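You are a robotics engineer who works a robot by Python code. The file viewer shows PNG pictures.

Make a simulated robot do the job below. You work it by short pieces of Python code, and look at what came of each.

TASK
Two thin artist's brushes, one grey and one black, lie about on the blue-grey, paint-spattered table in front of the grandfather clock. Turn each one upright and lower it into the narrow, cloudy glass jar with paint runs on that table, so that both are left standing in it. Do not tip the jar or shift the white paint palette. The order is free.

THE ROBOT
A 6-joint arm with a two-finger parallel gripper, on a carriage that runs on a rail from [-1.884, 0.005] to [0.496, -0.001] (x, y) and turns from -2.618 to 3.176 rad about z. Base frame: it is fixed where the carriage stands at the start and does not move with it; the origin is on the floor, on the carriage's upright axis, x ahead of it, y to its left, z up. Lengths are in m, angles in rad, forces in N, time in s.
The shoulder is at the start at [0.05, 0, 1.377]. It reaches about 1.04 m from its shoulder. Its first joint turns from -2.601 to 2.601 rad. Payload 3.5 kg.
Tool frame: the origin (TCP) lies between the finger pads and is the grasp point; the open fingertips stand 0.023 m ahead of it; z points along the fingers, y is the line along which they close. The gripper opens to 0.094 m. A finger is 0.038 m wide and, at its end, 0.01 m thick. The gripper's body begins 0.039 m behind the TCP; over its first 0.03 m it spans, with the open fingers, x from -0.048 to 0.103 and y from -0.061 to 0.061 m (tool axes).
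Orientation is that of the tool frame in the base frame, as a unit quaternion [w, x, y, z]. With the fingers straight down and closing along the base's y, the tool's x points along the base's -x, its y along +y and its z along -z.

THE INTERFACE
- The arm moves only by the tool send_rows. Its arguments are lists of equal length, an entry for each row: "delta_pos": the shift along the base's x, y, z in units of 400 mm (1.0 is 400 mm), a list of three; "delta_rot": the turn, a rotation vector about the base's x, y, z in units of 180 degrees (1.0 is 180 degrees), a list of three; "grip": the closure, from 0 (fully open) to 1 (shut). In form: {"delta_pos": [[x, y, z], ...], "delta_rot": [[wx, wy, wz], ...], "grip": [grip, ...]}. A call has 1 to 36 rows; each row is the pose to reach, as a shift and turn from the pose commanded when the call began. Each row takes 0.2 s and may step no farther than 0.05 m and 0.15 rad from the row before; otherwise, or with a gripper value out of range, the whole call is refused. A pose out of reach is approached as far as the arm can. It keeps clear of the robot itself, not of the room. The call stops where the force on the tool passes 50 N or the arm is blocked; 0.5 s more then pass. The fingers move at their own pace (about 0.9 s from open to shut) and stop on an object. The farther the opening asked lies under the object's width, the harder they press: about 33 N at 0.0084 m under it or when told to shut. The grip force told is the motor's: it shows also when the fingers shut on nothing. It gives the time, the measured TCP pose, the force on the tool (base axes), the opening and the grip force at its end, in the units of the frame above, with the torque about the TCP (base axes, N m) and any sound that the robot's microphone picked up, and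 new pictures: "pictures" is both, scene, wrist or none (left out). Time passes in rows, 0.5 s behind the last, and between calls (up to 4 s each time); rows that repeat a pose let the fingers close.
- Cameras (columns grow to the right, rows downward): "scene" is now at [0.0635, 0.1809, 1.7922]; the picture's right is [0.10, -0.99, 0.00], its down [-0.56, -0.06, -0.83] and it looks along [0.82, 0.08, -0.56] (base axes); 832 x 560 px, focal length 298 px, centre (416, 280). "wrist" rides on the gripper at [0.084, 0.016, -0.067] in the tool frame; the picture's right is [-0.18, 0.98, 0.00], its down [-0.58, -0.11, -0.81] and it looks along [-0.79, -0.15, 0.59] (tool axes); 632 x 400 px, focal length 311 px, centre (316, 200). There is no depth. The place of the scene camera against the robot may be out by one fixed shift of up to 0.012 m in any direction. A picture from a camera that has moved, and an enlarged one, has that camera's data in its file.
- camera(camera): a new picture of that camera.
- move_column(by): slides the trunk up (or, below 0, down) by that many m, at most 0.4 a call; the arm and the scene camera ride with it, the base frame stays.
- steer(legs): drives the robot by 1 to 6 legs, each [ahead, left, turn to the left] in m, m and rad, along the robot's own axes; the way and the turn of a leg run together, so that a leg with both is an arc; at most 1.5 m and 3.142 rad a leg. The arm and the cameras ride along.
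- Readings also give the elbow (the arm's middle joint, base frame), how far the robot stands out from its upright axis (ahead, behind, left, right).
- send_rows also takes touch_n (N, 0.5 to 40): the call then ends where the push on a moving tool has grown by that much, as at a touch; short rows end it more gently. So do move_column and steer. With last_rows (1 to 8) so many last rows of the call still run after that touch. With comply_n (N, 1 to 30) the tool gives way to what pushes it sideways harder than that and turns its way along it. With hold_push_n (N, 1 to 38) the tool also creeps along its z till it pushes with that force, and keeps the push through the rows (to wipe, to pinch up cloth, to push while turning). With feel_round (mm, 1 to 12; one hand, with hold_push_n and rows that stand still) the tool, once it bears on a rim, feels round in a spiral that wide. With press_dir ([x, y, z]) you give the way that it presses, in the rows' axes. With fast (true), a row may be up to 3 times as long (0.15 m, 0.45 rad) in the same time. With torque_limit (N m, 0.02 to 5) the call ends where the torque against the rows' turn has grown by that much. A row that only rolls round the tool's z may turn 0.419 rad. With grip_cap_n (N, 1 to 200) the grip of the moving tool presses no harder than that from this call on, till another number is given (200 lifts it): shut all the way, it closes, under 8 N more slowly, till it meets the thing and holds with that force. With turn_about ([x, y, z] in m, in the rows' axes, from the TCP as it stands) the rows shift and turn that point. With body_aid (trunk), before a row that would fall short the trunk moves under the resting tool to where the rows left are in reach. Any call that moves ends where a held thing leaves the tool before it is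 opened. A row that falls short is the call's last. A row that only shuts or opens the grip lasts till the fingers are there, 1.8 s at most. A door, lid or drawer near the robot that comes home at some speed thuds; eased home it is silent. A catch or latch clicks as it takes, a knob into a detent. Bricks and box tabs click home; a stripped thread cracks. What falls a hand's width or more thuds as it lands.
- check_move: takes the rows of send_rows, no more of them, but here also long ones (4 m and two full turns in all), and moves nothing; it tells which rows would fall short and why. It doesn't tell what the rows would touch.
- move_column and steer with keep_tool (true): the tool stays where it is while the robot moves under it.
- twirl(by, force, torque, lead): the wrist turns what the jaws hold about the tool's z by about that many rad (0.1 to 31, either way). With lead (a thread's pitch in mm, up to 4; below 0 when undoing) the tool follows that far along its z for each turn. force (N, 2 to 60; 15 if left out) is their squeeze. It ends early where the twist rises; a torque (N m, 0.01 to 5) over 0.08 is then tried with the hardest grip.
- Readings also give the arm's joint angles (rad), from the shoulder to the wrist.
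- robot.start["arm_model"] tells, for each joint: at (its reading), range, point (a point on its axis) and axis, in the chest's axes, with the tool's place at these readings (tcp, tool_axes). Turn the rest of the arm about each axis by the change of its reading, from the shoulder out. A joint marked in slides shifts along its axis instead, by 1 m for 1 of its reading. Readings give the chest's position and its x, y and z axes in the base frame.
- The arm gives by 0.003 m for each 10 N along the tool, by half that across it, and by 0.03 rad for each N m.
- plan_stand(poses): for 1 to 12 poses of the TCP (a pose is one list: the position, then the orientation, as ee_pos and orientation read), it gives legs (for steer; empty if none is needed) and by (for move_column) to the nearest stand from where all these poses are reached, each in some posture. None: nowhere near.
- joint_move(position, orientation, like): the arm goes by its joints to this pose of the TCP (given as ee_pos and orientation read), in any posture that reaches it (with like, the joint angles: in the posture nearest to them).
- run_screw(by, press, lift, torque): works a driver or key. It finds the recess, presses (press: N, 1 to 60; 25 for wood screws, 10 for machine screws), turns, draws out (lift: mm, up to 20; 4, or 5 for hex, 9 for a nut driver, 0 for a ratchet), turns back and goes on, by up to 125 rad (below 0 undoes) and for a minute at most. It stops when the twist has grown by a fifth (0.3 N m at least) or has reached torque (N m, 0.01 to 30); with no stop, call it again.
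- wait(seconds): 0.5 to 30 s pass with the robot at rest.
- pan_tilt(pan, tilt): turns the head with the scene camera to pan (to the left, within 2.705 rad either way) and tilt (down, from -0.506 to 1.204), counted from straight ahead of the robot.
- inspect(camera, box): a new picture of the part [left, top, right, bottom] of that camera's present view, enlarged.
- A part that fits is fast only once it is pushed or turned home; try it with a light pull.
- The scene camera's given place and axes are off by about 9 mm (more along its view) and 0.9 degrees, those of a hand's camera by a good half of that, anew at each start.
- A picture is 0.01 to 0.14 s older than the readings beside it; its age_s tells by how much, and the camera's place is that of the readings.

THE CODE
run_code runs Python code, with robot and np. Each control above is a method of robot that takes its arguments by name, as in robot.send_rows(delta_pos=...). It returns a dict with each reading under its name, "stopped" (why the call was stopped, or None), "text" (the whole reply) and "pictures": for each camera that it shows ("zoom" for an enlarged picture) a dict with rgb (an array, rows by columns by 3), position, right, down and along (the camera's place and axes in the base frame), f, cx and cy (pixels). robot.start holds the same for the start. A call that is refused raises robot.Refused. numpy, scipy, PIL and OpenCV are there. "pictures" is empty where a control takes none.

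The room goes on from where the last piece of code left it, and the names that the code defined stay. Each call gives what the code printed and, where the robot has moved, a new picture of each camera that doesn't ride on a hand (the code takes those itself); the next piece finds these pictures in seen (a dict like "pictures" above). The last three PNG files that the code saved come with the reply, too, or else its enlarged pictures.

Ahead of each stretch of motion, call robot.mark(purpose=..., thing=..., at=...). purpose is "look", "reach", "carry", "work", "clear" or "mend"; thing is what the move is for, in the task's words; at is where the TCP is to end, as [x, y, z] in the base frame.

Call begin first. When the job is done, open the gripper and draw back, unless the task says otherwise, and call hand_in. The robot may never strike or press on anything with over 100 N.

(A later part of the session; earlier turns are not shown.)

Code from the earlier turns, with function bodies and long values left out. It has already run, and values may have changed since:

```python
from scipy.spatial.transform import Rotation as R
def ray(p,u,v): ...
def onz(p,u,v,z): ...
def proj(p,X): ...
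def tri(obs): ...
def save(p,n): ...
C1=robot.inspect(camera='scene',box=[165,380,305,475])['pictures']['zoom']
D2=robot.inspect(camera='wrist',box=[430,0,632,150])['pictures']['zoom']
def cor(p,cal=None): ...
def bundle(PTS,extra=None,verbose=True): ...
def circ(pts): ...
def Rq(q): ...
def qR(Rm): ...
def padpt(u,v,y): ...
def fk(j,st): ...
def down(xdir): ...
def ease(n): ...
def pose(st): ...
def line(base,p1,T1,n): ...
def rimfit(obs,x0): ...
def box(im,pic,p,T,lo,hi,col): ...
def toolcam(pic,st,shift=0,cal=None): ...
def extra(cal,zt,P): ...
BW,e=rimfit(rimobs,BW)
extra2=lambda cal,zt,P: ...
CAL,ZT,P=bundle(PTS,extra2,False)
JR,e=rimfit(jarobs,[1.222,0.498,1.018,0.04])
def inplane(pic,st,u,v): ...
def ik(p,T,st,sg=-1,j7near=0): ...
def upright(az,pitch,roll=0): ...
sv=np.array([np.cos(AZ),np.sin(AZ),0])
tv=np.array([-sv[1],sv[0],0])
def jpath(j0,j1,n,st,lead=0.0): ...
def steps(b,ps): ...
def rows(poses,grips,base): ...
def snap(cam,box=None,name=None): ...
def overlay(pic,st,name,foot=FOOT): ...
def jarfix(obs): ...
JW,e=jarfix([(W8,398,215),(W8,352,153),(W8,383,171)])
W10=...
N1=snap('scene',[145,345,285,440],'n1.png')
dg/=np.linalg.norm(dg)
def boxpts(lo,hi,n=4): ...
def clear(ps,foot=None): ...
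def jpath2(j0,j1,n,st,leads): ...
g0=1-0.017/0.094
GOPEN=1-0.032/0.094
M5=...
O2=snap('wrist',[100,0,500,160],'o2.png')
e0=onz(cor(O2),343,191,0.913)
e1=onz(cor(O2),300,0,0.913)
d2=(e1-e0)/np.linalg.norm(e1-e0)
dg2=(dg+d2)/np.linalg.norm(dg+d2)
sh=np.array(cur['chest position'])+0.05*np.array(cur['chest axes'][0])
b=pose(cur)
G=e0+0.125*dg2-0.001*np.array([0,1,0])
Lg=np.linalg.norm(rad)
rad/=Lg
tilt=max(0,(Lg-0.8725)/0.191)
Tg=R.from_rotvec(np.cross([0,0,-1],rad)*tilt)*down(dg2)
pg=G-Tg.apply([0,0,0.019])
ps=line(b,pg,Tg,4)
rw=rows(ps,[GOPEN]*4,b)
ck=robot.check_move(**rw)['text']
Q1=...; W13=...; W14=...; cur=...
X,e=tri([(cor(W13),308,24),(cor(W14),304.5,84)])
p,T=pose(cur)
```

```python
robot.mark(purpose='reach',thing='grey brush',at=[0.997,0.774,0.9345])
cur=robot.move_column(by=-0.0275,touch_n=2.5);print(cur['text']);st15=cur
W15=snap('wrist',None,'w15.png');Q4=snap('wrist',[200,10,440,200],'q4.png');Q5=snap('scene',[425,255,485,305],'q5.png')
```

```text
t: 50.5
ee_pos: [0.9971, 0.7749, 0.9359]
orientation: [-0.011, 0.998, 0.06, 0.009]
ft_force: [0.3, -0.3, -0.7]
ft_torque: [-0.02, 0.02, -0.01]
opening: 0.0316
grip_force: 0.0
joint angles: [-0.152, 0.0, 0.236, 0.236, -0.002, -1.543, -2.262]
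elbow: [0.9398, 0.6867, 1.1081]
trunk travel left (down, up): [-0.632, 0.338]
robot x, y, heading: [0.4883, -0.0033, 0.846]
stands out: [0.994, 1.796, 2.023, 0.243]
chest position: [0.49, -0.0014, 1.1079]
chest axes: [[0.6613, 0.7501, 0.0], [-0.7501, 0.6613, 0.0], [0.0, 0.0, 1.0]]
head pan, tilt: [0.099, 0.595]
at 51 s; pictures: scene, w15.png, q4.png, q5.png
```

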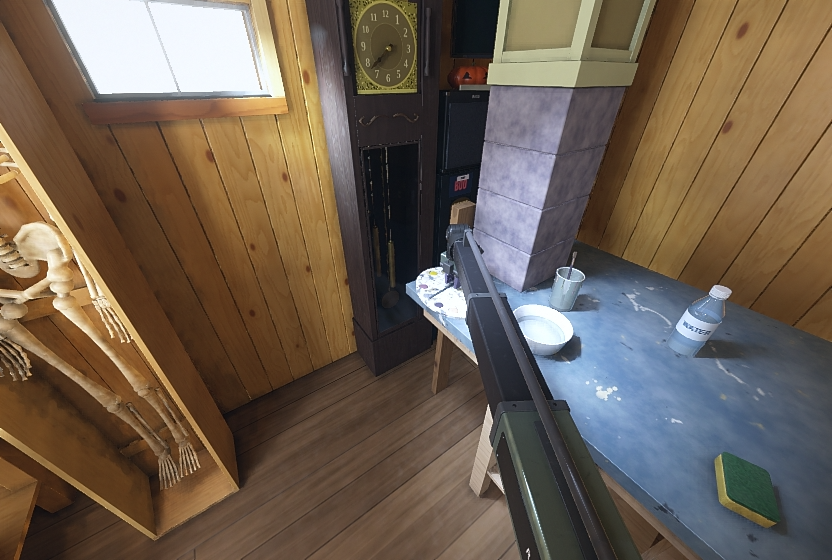

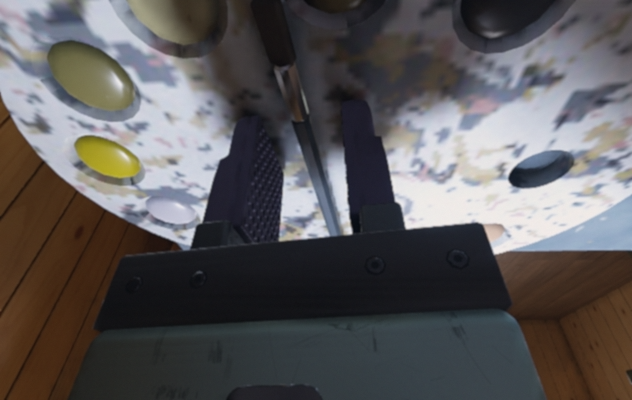

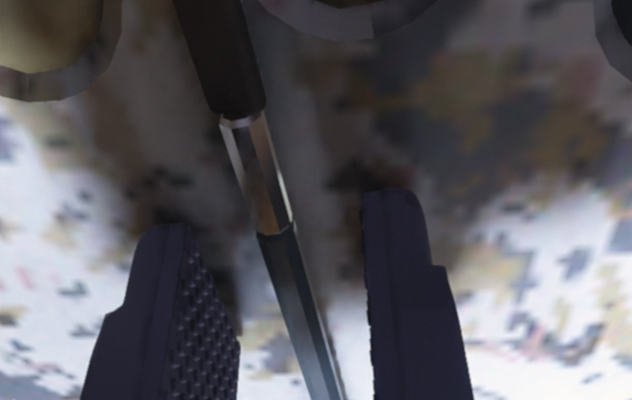

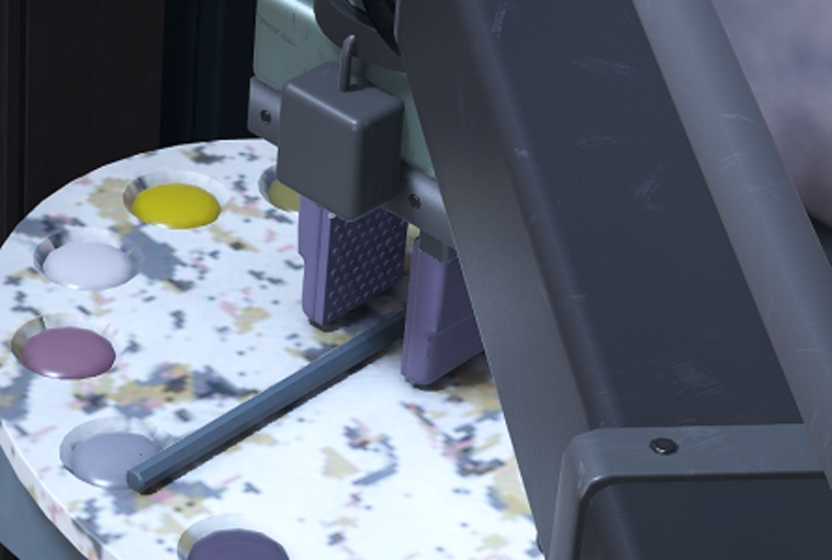

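```python
cur=robot.move_column(by=-0.0016,touch_n=2.5);print(cur['text']);st15=cur
Q5=snap('scene',[425,255,485,305],'q5.png')
if cur['ft_force'][2]<2.0:
    cur=robot.send_rows(delta_pos=[[0,0,0]],delta_rot=[[0,0,0]],grip=[1.0],grip_cap_n=20,pictures='wrist');print(cur['text']);st16=cur
    W16=cur['pictures']['wrist'];W16['cam']=1;save(W16,'w16.png');Q6=snap('scene',[425,255,485,305],'q6.png')
```

```text
t: 51.6
ee_pos: [0.9954, 0.7747, 0.934]
orientation: [-0.011, 0.998, 0.06, 0.008]
ft_force: [-0.2, 0.6, 4.5]
ft_torque: [-0.1, 0.07, 0.0]
opening: 0.0313
grip_force: 0.2
joint angles: [-0.152, 0.0, 0.236, 0.236, -0.002, -1.545, -2.262]
elbow: [0.938, 0.6866, 1.1061]
trunk travel left (down, up): [-0.631, 0.339]
robot x, y, heading: [0.4883, -0.0033, 0.846]
stands out: [0.994, 1.796, 2.023, 0.243]
chest position: [0.4897, -0.0013, 1.1063]
chest axes: [[0.6613, 0.7501, 0.0003], [-0.7501, 0.6613, 0.0], [-0.0002, -0.0002, 1.0]]
head pan, tilt: [0.099, 0.595]
stopped: the force on the tool changed by as much as was asked; the commanded pose is now the measured one
at 52 s; pictures: scene, q5.png
```

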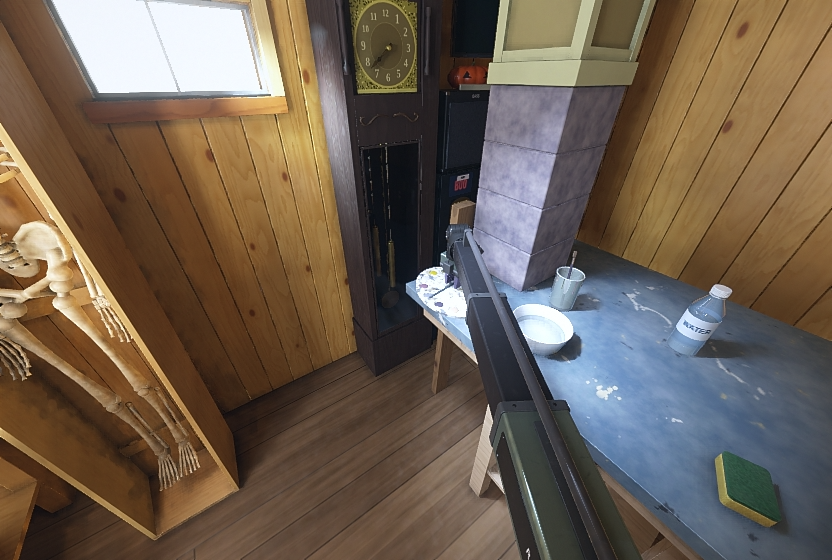

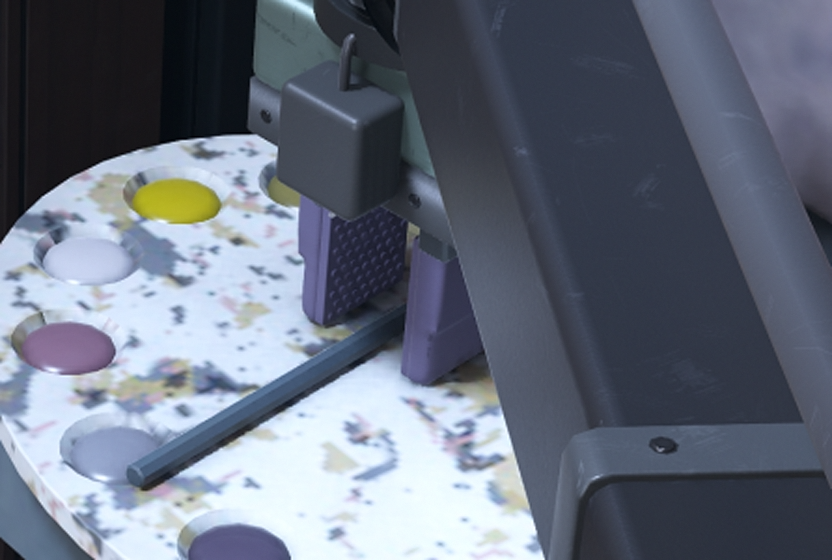

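```python
cur=robot.move_column(by=0.0008);print(cur['text']);st15=cur
Q5=snap('scene',[425,255,485,305],'q5.png')
if cur['ft_force'][2]<1.3 and abs(cur['ft_torque'][0])<0.05:
    cur=robot.send_rows(delta_pos=[[0,0,0]],delta_rot=[[0,0,0]],grip=[1.0],grip_cap_n=20,pictures='wrist');print(cur['text']);st16=cur
    W16=cur['pictures']['wrist'];W16['cam']=1;save(W16,'w16.png');Q6=snap('scene',[425,255,485,305],'q6.png')
```

```text
t: 52.2
ee_pos: [0.9965, 0.774, 0.9346]
orientation: [-0.011, 0.998, 0.061, 0.009]
ft_force: [-1.1, 0.0, -0.4]
ft_torque: [0.01, 0.01, 0.02]
opening: 0.0313
grip_force: 0.2
joint angles: [-0.152, 0.0, 0.236, 0.236, -0.002, -1.543, -2.262]
elbow: [0.9388, 0.6875, 1.1085]
trunk travel left (down, up): [-0.632, 0.338]
robot x, y, heading: [0.4883, -0.0033, 0.846]
stands out: [0.993, 1.796, 2.023, 0.243]
chest position: [0.489, -0.0024, 1.1079]
chest axes: [[0.6613, 0.7501, 0.0001], [-0.7501, 0.6613, 0.0], [0.0, -0.0001, 1.0]]
head pan, tilt: [0.099, 0.595]
t: 53.5
ee_pos: [0.9965, 0.774, 0.9345]
orientation: [-0.011, 0.998, 0.061, 0.009]
ft_force: [0.8, 0.1, 0.4]
mean force: [-0.01, -0.18, 0.06]
ft_torque: [0.01, 0.01, 0.02]
opening: 0.0069
grip_force: 14.6
joint angles: [-0.152, 0.0, 0.236, 0.236, -0.002, -1.543, -2.262]
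elbow: [0.9388, 0.6875, 1.1085]
joints allow a turn about the tool's z of: [5.236, -0.698]
trunk travel left (down, up): [-0.632, 0.338]
robot x, y, heading: [0.4883, -0.0033, 0.846]
stands out: [0.993, 1.796, 2.023, 0.243]
chest position: [0.4891, -0.0023, 1.1079]
chest axes: [[0.6613, 0.7501, 0.0], [-0.7501, 0.6613, 0.0], [0.0, 0.0, 1.0]]
head pan, tilt: [0.099, 0.595]
at 54 s; pictures: scene, q5.png, w16.png, q6.png
```

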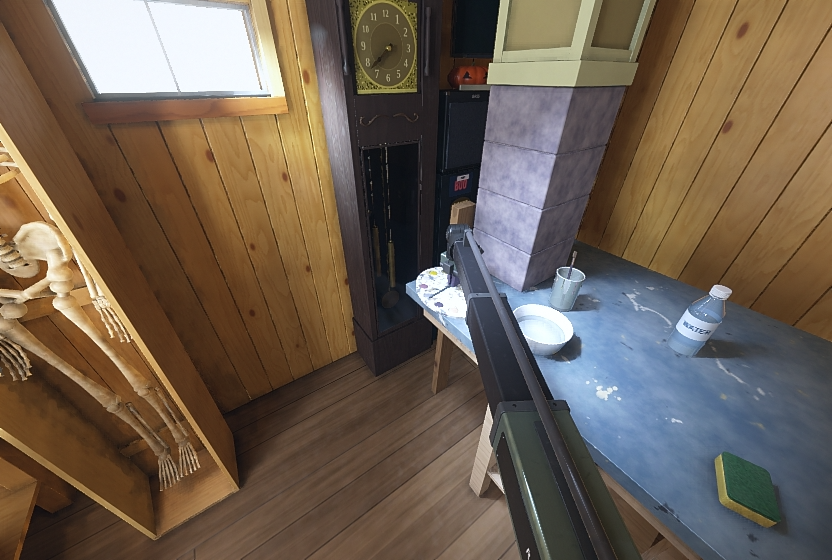

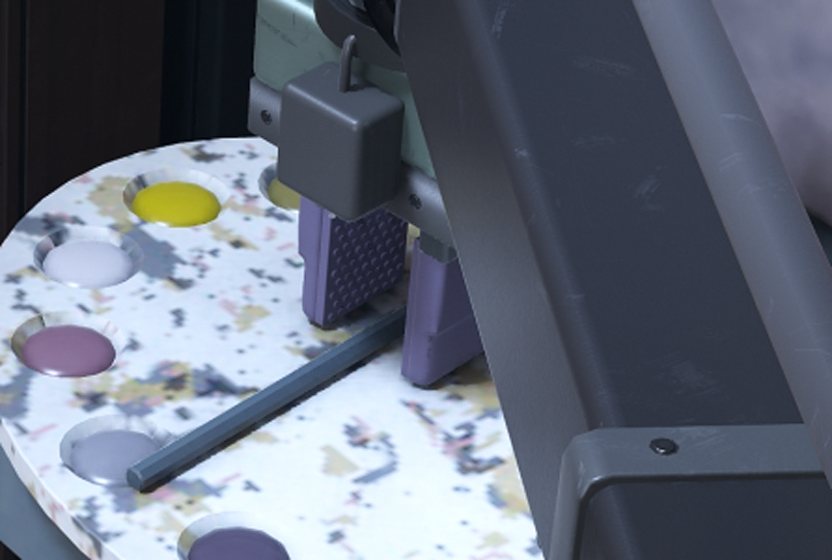

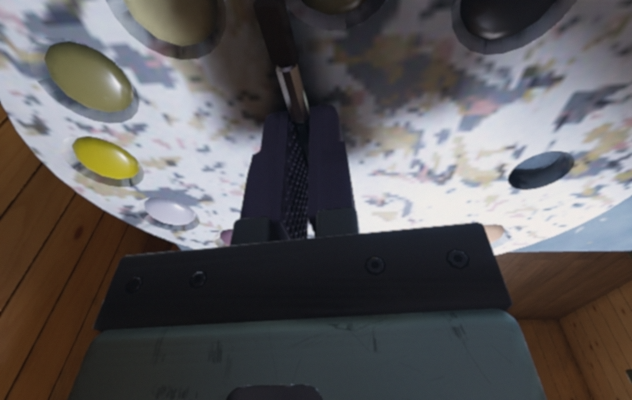

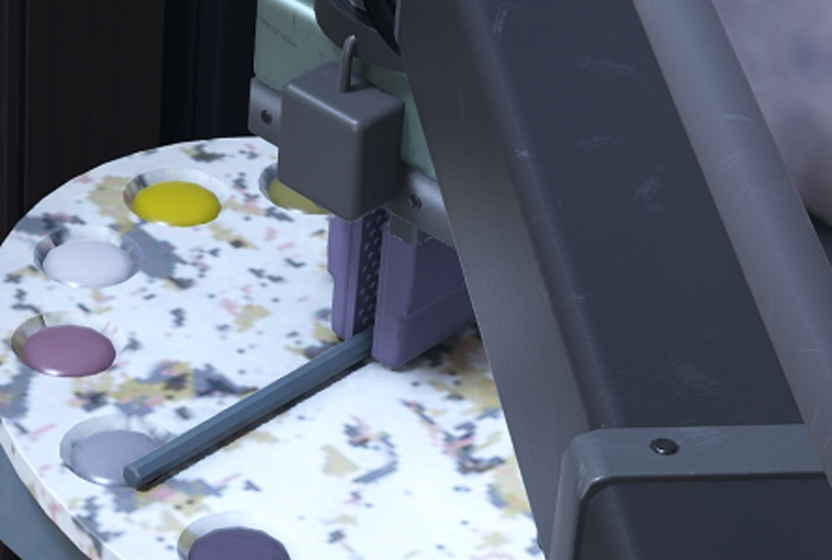

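```python
robot.mark(purpose='carry',thing='grey brush',at=[0.9965,0.774,1.042])
cur=robot.move_column(by=0.108);print(cur['text']);st17=cur
W17=snap('wrist',None,'w17.png');Q7=snap('scene',[425,255,485,305],'q7.png');Q8=snap('scene',[500,255,640,350],'q8.png')
```

```text
t: 55.1
ee_pos: [0.9973, 0.7743, 1.0437]
orientation: [-0.011, 0.998, 0.061, 0.009]
ft_force: [-0.3, 0.2, 0.3]
ft_torque: [0.01, 0.0, 0.03]
opening: 0.0064
grip_force: 29.1
joint angles: [-0.152, 0.0, 0.236, 0.236, -0.002, -1.543, -2.262]
elbow: [0.9412, 0.6854, 1.2182]
trunk travel left (down, up): [-0.74, 0.23]
robot x, y, heading: [0.4883, -0.0033, 0.846]
stands out: [0.993, 1.796, 2.023, 0.243]
chest position: [0.4901, -0.0009, 1.2173]
chest axes: [[0.6613, 0.7501, 0.0002], [-0.7501, 0.6613, 0.0001], [-0.0001, -0.0002, 1.0]]
head pan, tilt: [0.099, 0.595]
at 55 s; pictures: scene, w17.png, q7.png, q8.png
```

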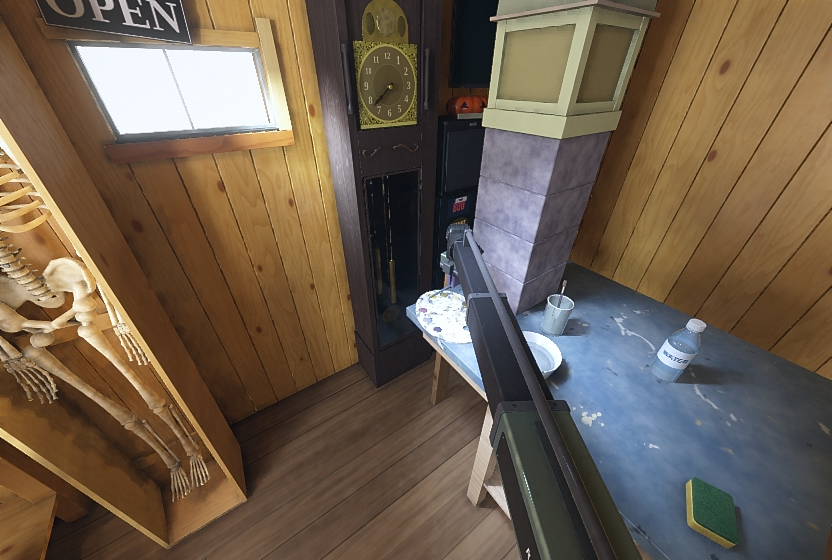

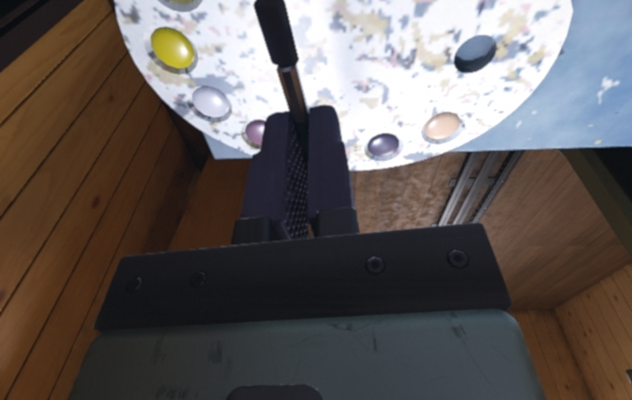

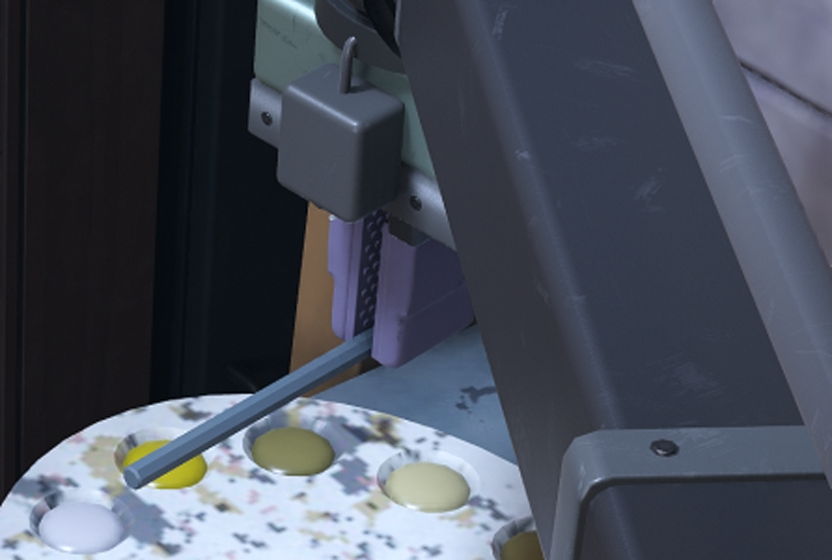

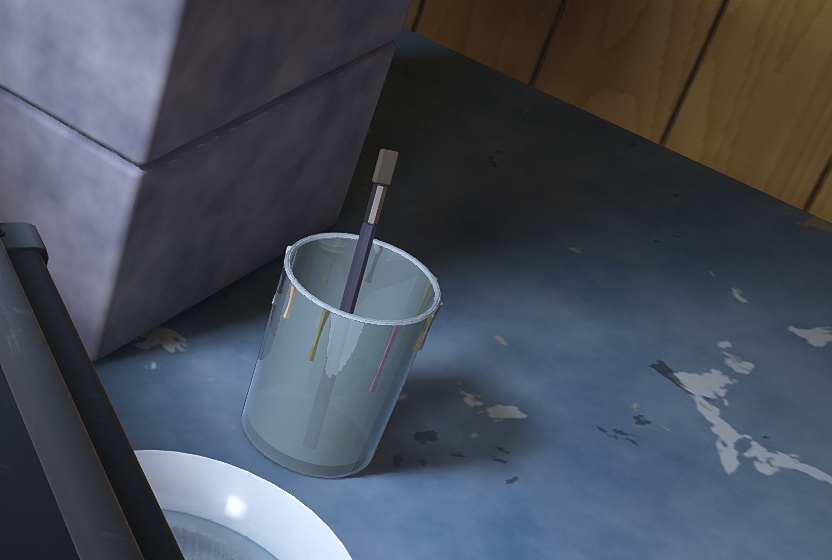

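```python
jm,e=jarfix([(M5,250,303),(M5,340,247),(M5,407,285),(M5,320,346)]);jq,e2=jarfix([(Q8,285,263),(Q8,340,233),(Q8,441,295),(Q8,385,326)])
print(jm,e,jq,e2,JR,JW)
for pic,c,pts in ((M5,jm,[(367,470,0.913),(315,249,1.0196),(293,160,1.07)]),(Q8,jq,[(311,446,0.913),(366,238,1.0196),(389,152,1.07)])):
    print([np.round([(onz(cor(pic),*q)-c)@sv,(onz(cor(pic),*q)-c)@tv],4) for q in pts])
o,d=ray(toolcam(Q7,st17),134,477);print('foot ray at z=.0185',o+d*(0.0185-o[2])/d[2])
o,d=ray(toolcam(Q7,st17),368,345);print('at finger edge',o+d*(0.020-o[2])/d[2])
FG=np.array([-0.120,0,0.0185])
T3=upright(0.48,np.radians(13));p3=JW-0.016*sv-0.016*tv-T3.apply(FG)
j3,dz=ik(p3,T3,cur,j7near=-3);p3[2]-=dz
b=pose(cur);j0,_=ik(*b,cur,j7near=-3);print(j0,j3,p3,p3+T3.apply(FG))
for leads in ([0,0,2.2,2.2,0,-0.4,0],[0,0,2.2,2.2,0,0,0],[0,0,2.2,2.2,0,0.3,0],[0,0,2.6,2.6,0,0.5,0],[0,0,2.0,2.0,0,0.2,0]):
    ps=jpath2(j0,j3,40,cur,leads);print(leads,clear(ps,FG))
```

```text
[1.2203 0.4976 1.0196] [-0.0007  0.     -0.0007  0.    ] [1.2189 0.4992 1.0196] [-0.0008  0.0003 -0.0008  0.0003] [1.2211 0.497  1.0196 0.0409] [1.2207 0.5022 1.0196]
[array([-0.0227, -0.0002]), array([ 0.0423, -0.0009]), array([0.0559, 0.0003])]
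[array([-0.0234, -0.0012]), array([ 0.0401, -0.0002]), array([0.054 , 0.0015])]
foot ray at z=.0185 [-0.118   0.0006  0.0185]
at finger edge [-0.0175  0.0017  0.02  ]
[-0.1516  0.      0.236   0.236  -0.0016 -1.5426 -2.2638] [ 0.2565  0.      0.132   0.132  -0.4499 -0.2527 -2.6791] [1.223  0.4844 1.1787] [1.215  0.4803 1.0577]
[0, 0, 2.2, 2.2, 0, -0.4, 0] {'pillar': 0.042, 'jar': 0.022, 'bowl': 0.036, 'table': 0.093, 'black': 0.06}
[0, 0, 2.2, 2.2, 0, 0, 0] {'pillar': 0.035, 'jar': 0.024, 'bowl': 0.044, 'table': 0.095, 'black': 0.06}
[0, 0, 2.2, 2.2, 0, 0.3, 0] {'pillar': 0.031, 'jar': 0.026, 'bowl': 0.055, 'table': 0.097, 'black': 0.06}
[0, 0, 2.6, 2.6, 0, 0.5, 0] {'pillar': 0.04, 'jar': 0.03, 'bowl': 0.058, 'table': 0.098, 'black': 0.06}
[0, 0, 2.0, 2.0, 0, 0.2, 0] {'pillar': 0.027, 'jar': 0.025, 'bowl': 0.054, 'table': 0.096, 'black': 0.06}
at 55 s; pictures: none, as the robot has not moved
```

```python
FG=np.array([-0.119,0,0.0185])
ps=jpath2(j0,j3,18,cur,[0,0,2.7,2.7,0,0.4,0]);print(clear(ps,FG),steps(b,ps))
rw=rows(ps,[1]*18,b);ck=robot.check_move(**rw)['text'];print(ck)
if 'short' not in ck:
    robot.mark(purpose='carry',thing='grey brush',at=p3.tolist())
    cur=robot.send_rows(**rw);print(cur['text']);st18=cur
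    W18=snap('wrist');R1=snap('scene',[475,225,645,355])
    overlay(W18,cur,'o1.png',FG);overlay(R1,cur,'o2.png',FG)
    p,T=pose(cur);f=p+T.apply(FG);print(f,(f-JW)@sv,(f-JW)@tv)
```

```text
{'pillar': 0.043, 'jar': 0.03, 'bowl': 0.054, 'table': 0.098, 'black': 0.06} (np.float64(0.029362777457551184), 0.10312807414480106)
every row is in reach
t: 59.1
ee_pos: [1.2219, 0.4845, 1.175]
orientation: [-0.149, 0.759, 0.188, 0.605]
ft_force: [0.1, 0.4, -0.5]
ft_torque: [0.0, -0.05, -0.02]
opening: 0.0064
grip_force: 29.7
joint angles: [0.257, 0.0, 0.133, 0.133, -0.44, -0.251, -2.69]
elbow: [0.9894, 0.3509, 1.2161]
joints allow a turn about the tool's z of: [5.585, -0.349]
trunk travel left (down, up): [-0.74, 0.23]
robot x, y, heading: [0.4883, -0.0033, 0.846]
stands out: [0.878, 1.796, 2.023, 0.262]
chest position: [0.4897, -0.0001, 1.2147]
chest axes: [[0.6613, 0.7502, 0.0], [-0.7502, 0.6613, -0.0001], [-0.0001, 0.0001, 1.0]]
head pan, tilt: [0.099, 0.595]
[1.2144 0.4804 1.0549] -0.016459832748036234 -0.015623776765462786
at 59 s; pictures: scene, o1.png, o2.png
```

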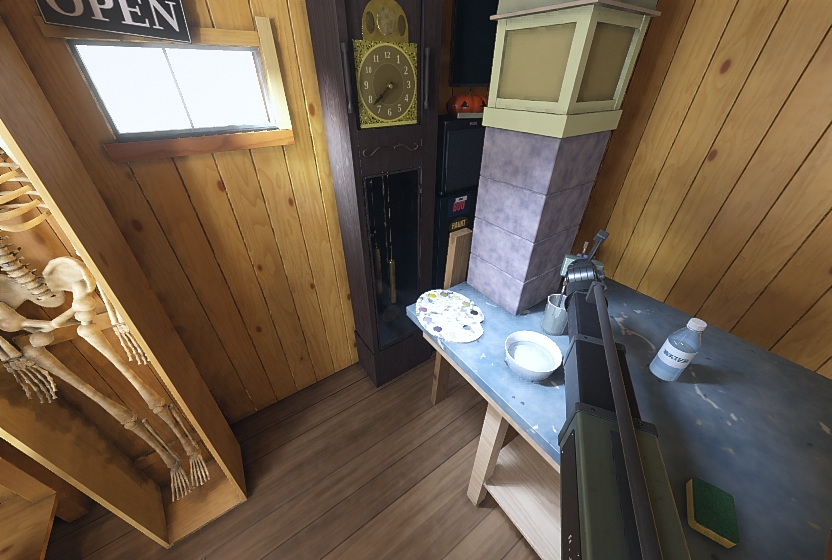

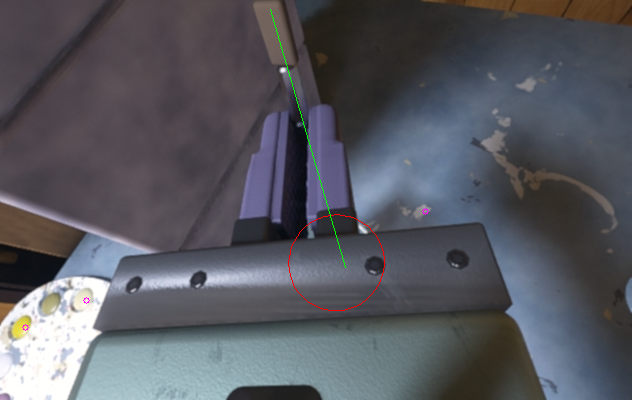

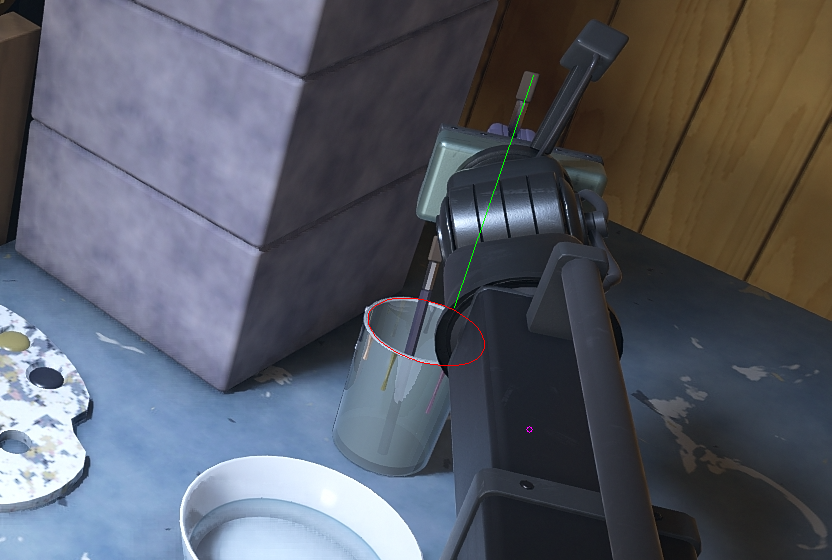

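```python
a=onz(cor(W18),421,212,0.9);c=onz(cor(W10),440,180,0.9);print(a,c,(a-c)@sv,(a-c)@tv)
if abs((a-c)@tv)<0.005:
    robot.mark(purpose='carry',thing='grey brush',at=[1.222,0.4845,1.049])
    cur=robot.move_column(by=-0.126,touch_n=2.5);print(cur['text']);st19=cur
    W19=snap('wrist');R2=snap('scene',[505,225,645,325],'r2.png')
    overlay(W19,cur,'o1.png',FG)
    p,T=pose(cur);print([np.round([(x-JW)@sv,(x-JW)@tv,x[2]],4) for x in p+T.apply([FG,[-0.019,0,0.023],[-0.019,0,-0.039],[-0.048,0,-0.039]])])
```

```text
[1.3346 0.4454 0.9   ] [1.3347 0.4454 0.9   ] -9.274137921783156e-05 6.59628326301788e-05
t: 67.4
ee_pos: [1.2231, 0.4843, 1.0509]
orientation: [-0.149, 0.76, 0.187, 0.604]
ft_force: [0.0, -0.3, 0.5]
ft_torque: [-0.04, -0.03, -0.02]
opening: 0.0064
grip_force: 29.3
joint angles: [0.257, 0.0, 0.133, 0.133, -0.438, -0.251, -2.69]
elbow: [0.992, 0.3535, 1.0891]
trunk travel left (down, up): [-0.614, 0.356]
robot x, y, heading: [0.4883, -0.0033, 0.846]
stands out: [0.878, 1.796, 2.023, 0.262]
chest position: [0.4905, -0.0006, 1.0888]
chest axes: [[0.6613, 0.7501, 0.0], [-0.7501, 0.6613, 0.0], [0.0, 0.0, 1.0]]
head pan, tilt: [0.099, 0.595]
[array([-0.0158, -0.0161,  0.9308]), array([ 0.0111, -0.0175,  1.0272]), array([-0.0492, -0.0146,  1.0412]), array([-0.0558, -0.0143,  1.0129])]
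at 67 s; pictures: scene, r2.png, o1.png
```

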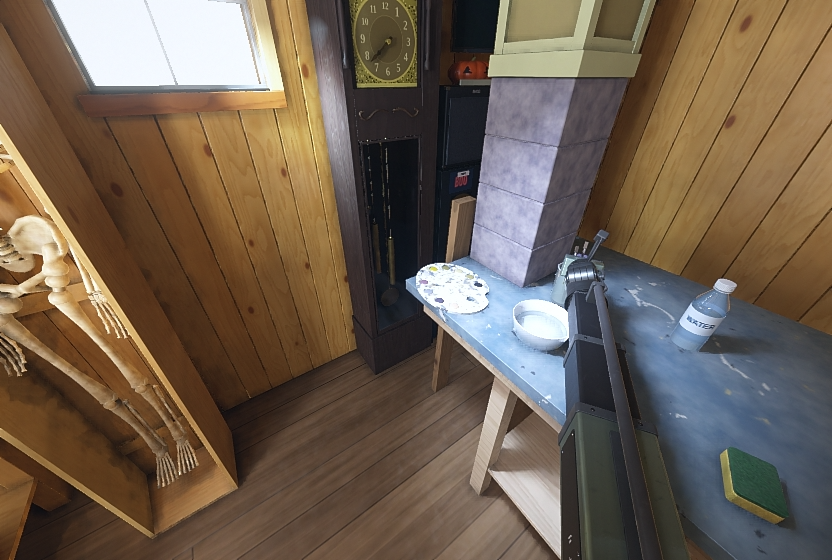

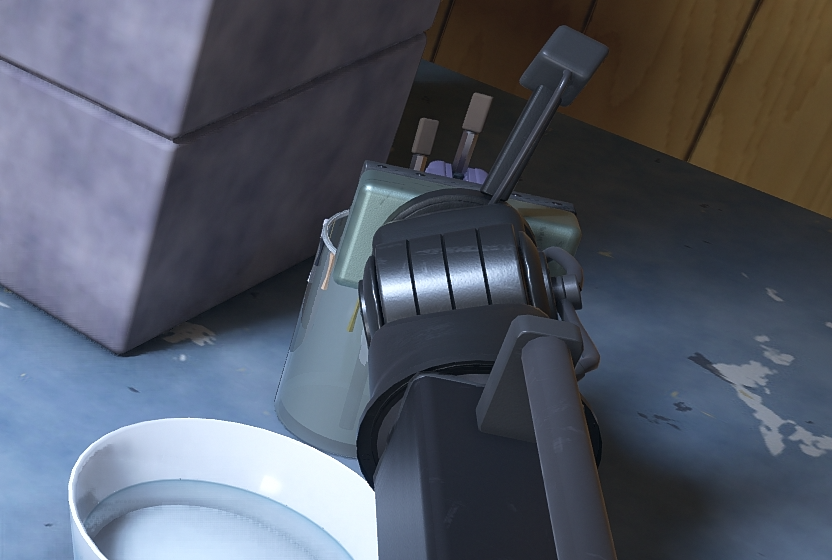

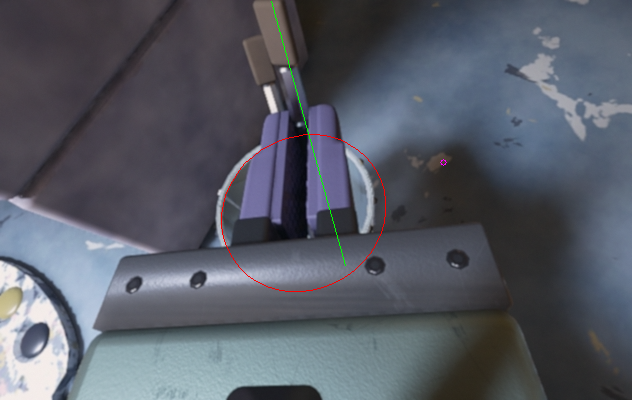

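```python
b=pose(cur);back=b[0]-0.16*np.array([np.cos(0.50),np.sin(0.50),0])
robot.mark(purpose='clear',thing='grey brush',at=back.tolist())
cur=robot.send_rows(delta_pos=[[0,0,0]],delta_rot=[[0,0,0]],grip=[g0],pictures='wrist');print(cur['text'])
W20=snap('wrist',None,'w20.png');R3=snap('scene',[505,225,645,325],'r3.png')
```

```text
t: 68.0
ee_pos: [1.2231, 0.4843, 1.0509]
orientation: [-0.149, 0.76, 0.187, 0.604]
ft_force: [0.6, 0.0, 0.4]
mean force: [-0.28, -0.32, -0.27]
ft_torque: [-0.01, 0.02, 0.01]
opening: 0.0175
grip_force: 0.1
joint angles: [0.257, 0.0, 0.133, 0.133, -0.438, -0.251, -2.691]
elbow: [0.992, 0.3535, 1.0891]
joints allow a turn about the tool's z of: [5.585, -0.349]
trunk travel left (down, up): [-0.614, 0.356]
robot x, y, heading: [0.4883, -0.0033, 0.846]
stands out: [0.88, 1.796, 2.023, 0.262]
chest position: [0.4905, -0.0006, 1.0888]
chest axes: [[0.6613, 0.7501, 0.0], [-0.7501, 0.6613, 0.0], [0.0, 0.0, 1.0]]
head pan, tilt: [0.099, 0.595]
at 68 s; pictures: scene, w20.png, r3.png
```

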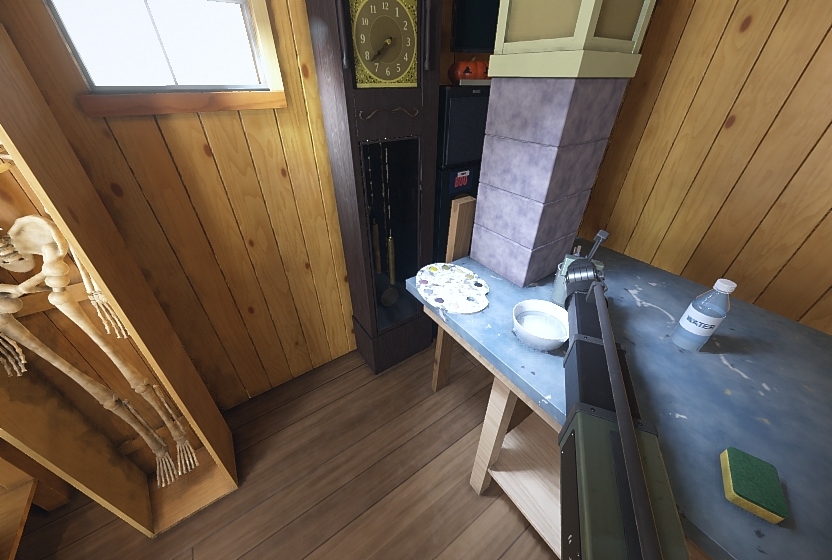

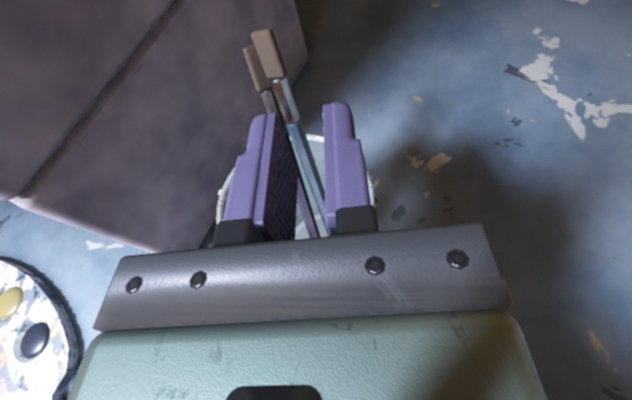

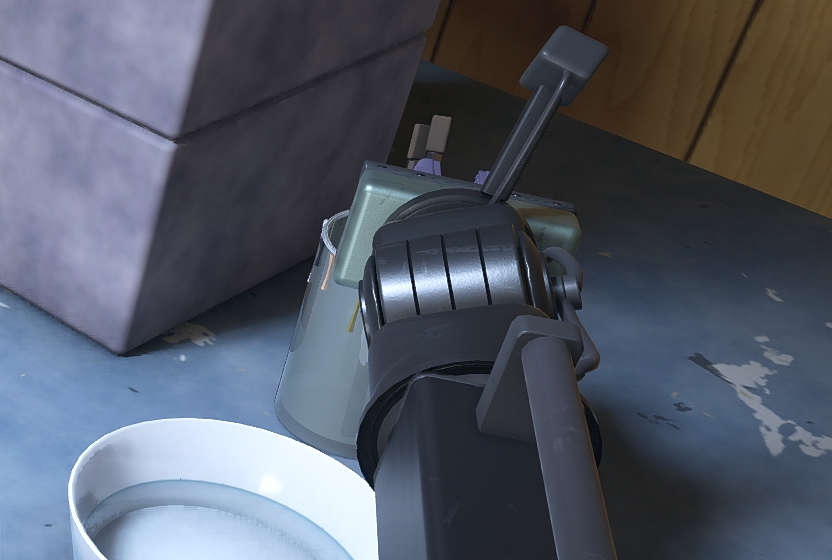

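```python
n=7;ps=line(b,back,b[1],n);s=ease(n)
rw=rows(ps,g0*(1-np.clip((s-0.25)/0.6,0,1)),b);ck=robot.check_move(**rw)['text'];print(ck,clear(ps))
if 'short' not in ck:
    cur=robot.send_rows(**rw);print(cur['text'])
    W21=snap('wrist',None,'w21.png');R4=snap('scene',[505,230,645,325],'r4.png');R5=snap('scene',[395,245,585,373],'r5.png')
```

```text
every row is in reach {'pillar': 0.092, 'jar': 0.008, 'bowl': 0.055, 'table': 0.113, 'black': 0.036}
t: 70.1
ee_pos: [1.0814, 0.4072, 1.0505]
orientation: [-0.149, 0.759, 0.187, 0.605]
ft_force: [-0.7, -0.8, -0.4]
ft_torque: [-0.04, 0.0, -0.02]
opening: 0.0941
grip_force: 0.1
joint angles: [0.229, 0.0, 0.052, 0.052, -0.539, -0.262, -2.588]
elbow: [0.8511, 0.2737, 1.0889]
joints allow a turn about the tool's z of: [5.585, -0.349]
trunk travel left (down, up): [-0.614, 0.356]
robot x, y, heading: [0.4883, -0.0033, 0.846]
stands out: [0.743, 1.796, 2.023, 0.243]
chest position: [0.4905, -0.0006, 1.0888]
chest axes: [[0.6613, 0.7501, 0.0], [-0.7501, 0.6613, 0.0], [0.0, 0.0, 1.0]]
head pan, tilt: [0.099, 0.595]
at 70 s; pictures: scene, w21.png, r4.png, r5.png
```

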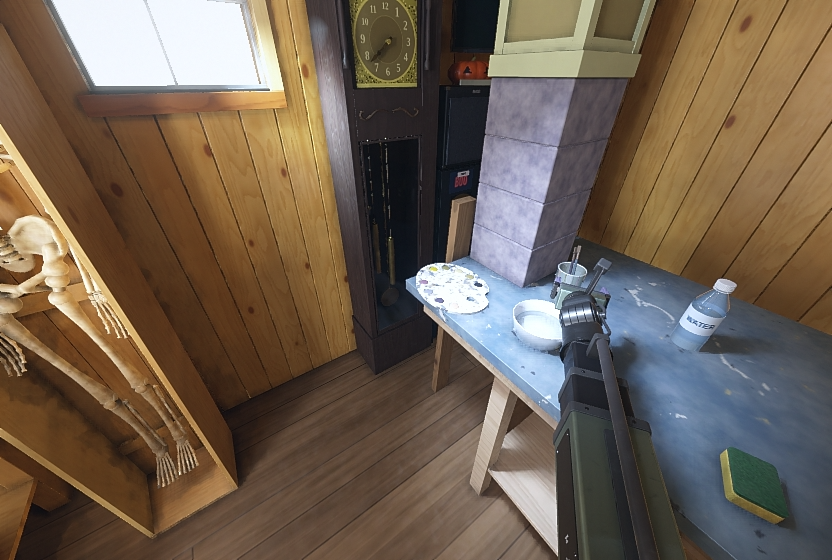

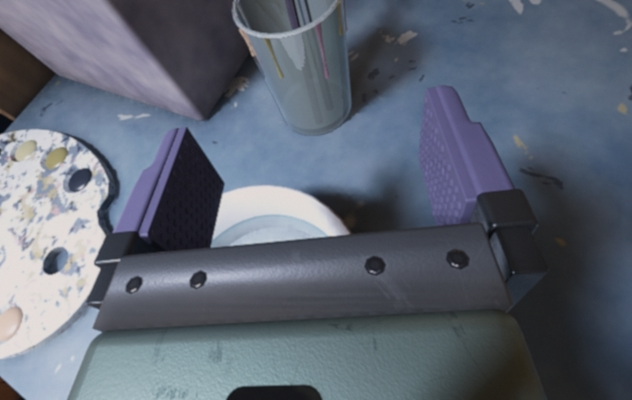

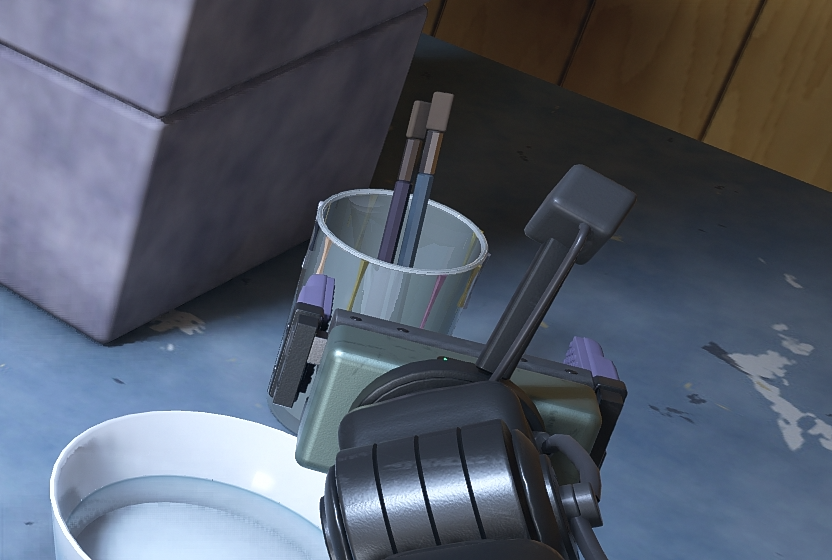

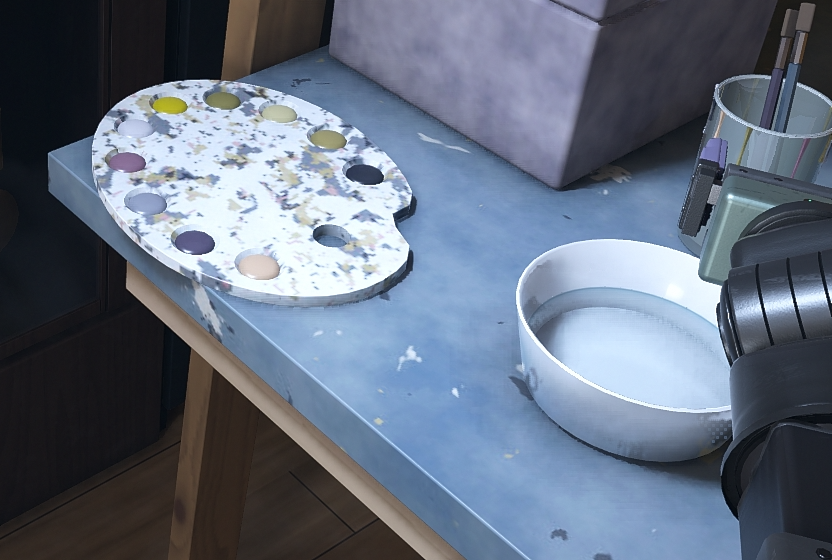

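```python
print('jar',jarfix([(R4,317,214),(R4,375,188),(R4,489,248),(R4,435,275)])[0],'before',jq)
print('palette yellow',onz(cor(R5),170,105,0.908),'before',onz(cor(Q1),385,134,0.908))
print('palette peach',onz(cor(R5),259,266,0.908),'before',onz(cor(Q1),477,311,0.908))
print('bowl',circ([onz(cor(R5),u,v,BW[2]) for u,v in [(516,298),(610,238),(690,412),(580,378),(715,268)]]),'before',BW)
```

```text
jar [1.2189 0.4994 1.0196] before [1.2189 0.4992 1.0196]
palette yellow [0.9865 0.8757 0.908 ] before [0.9872 0.8765 0.908 ]
palette peach [0.9069 0.6702 0.908 ] before [0.9066 0.6699 0.908 ]
bowl (array([1.0282, 0.4496]), np.float64(0.07927210592695201)) before [1.0287 0.4459 0.958  0.0795]
at 70 s; pictures: none, as the robot has not moved
```

Request:
hand_in()

```text
Handed in.
```

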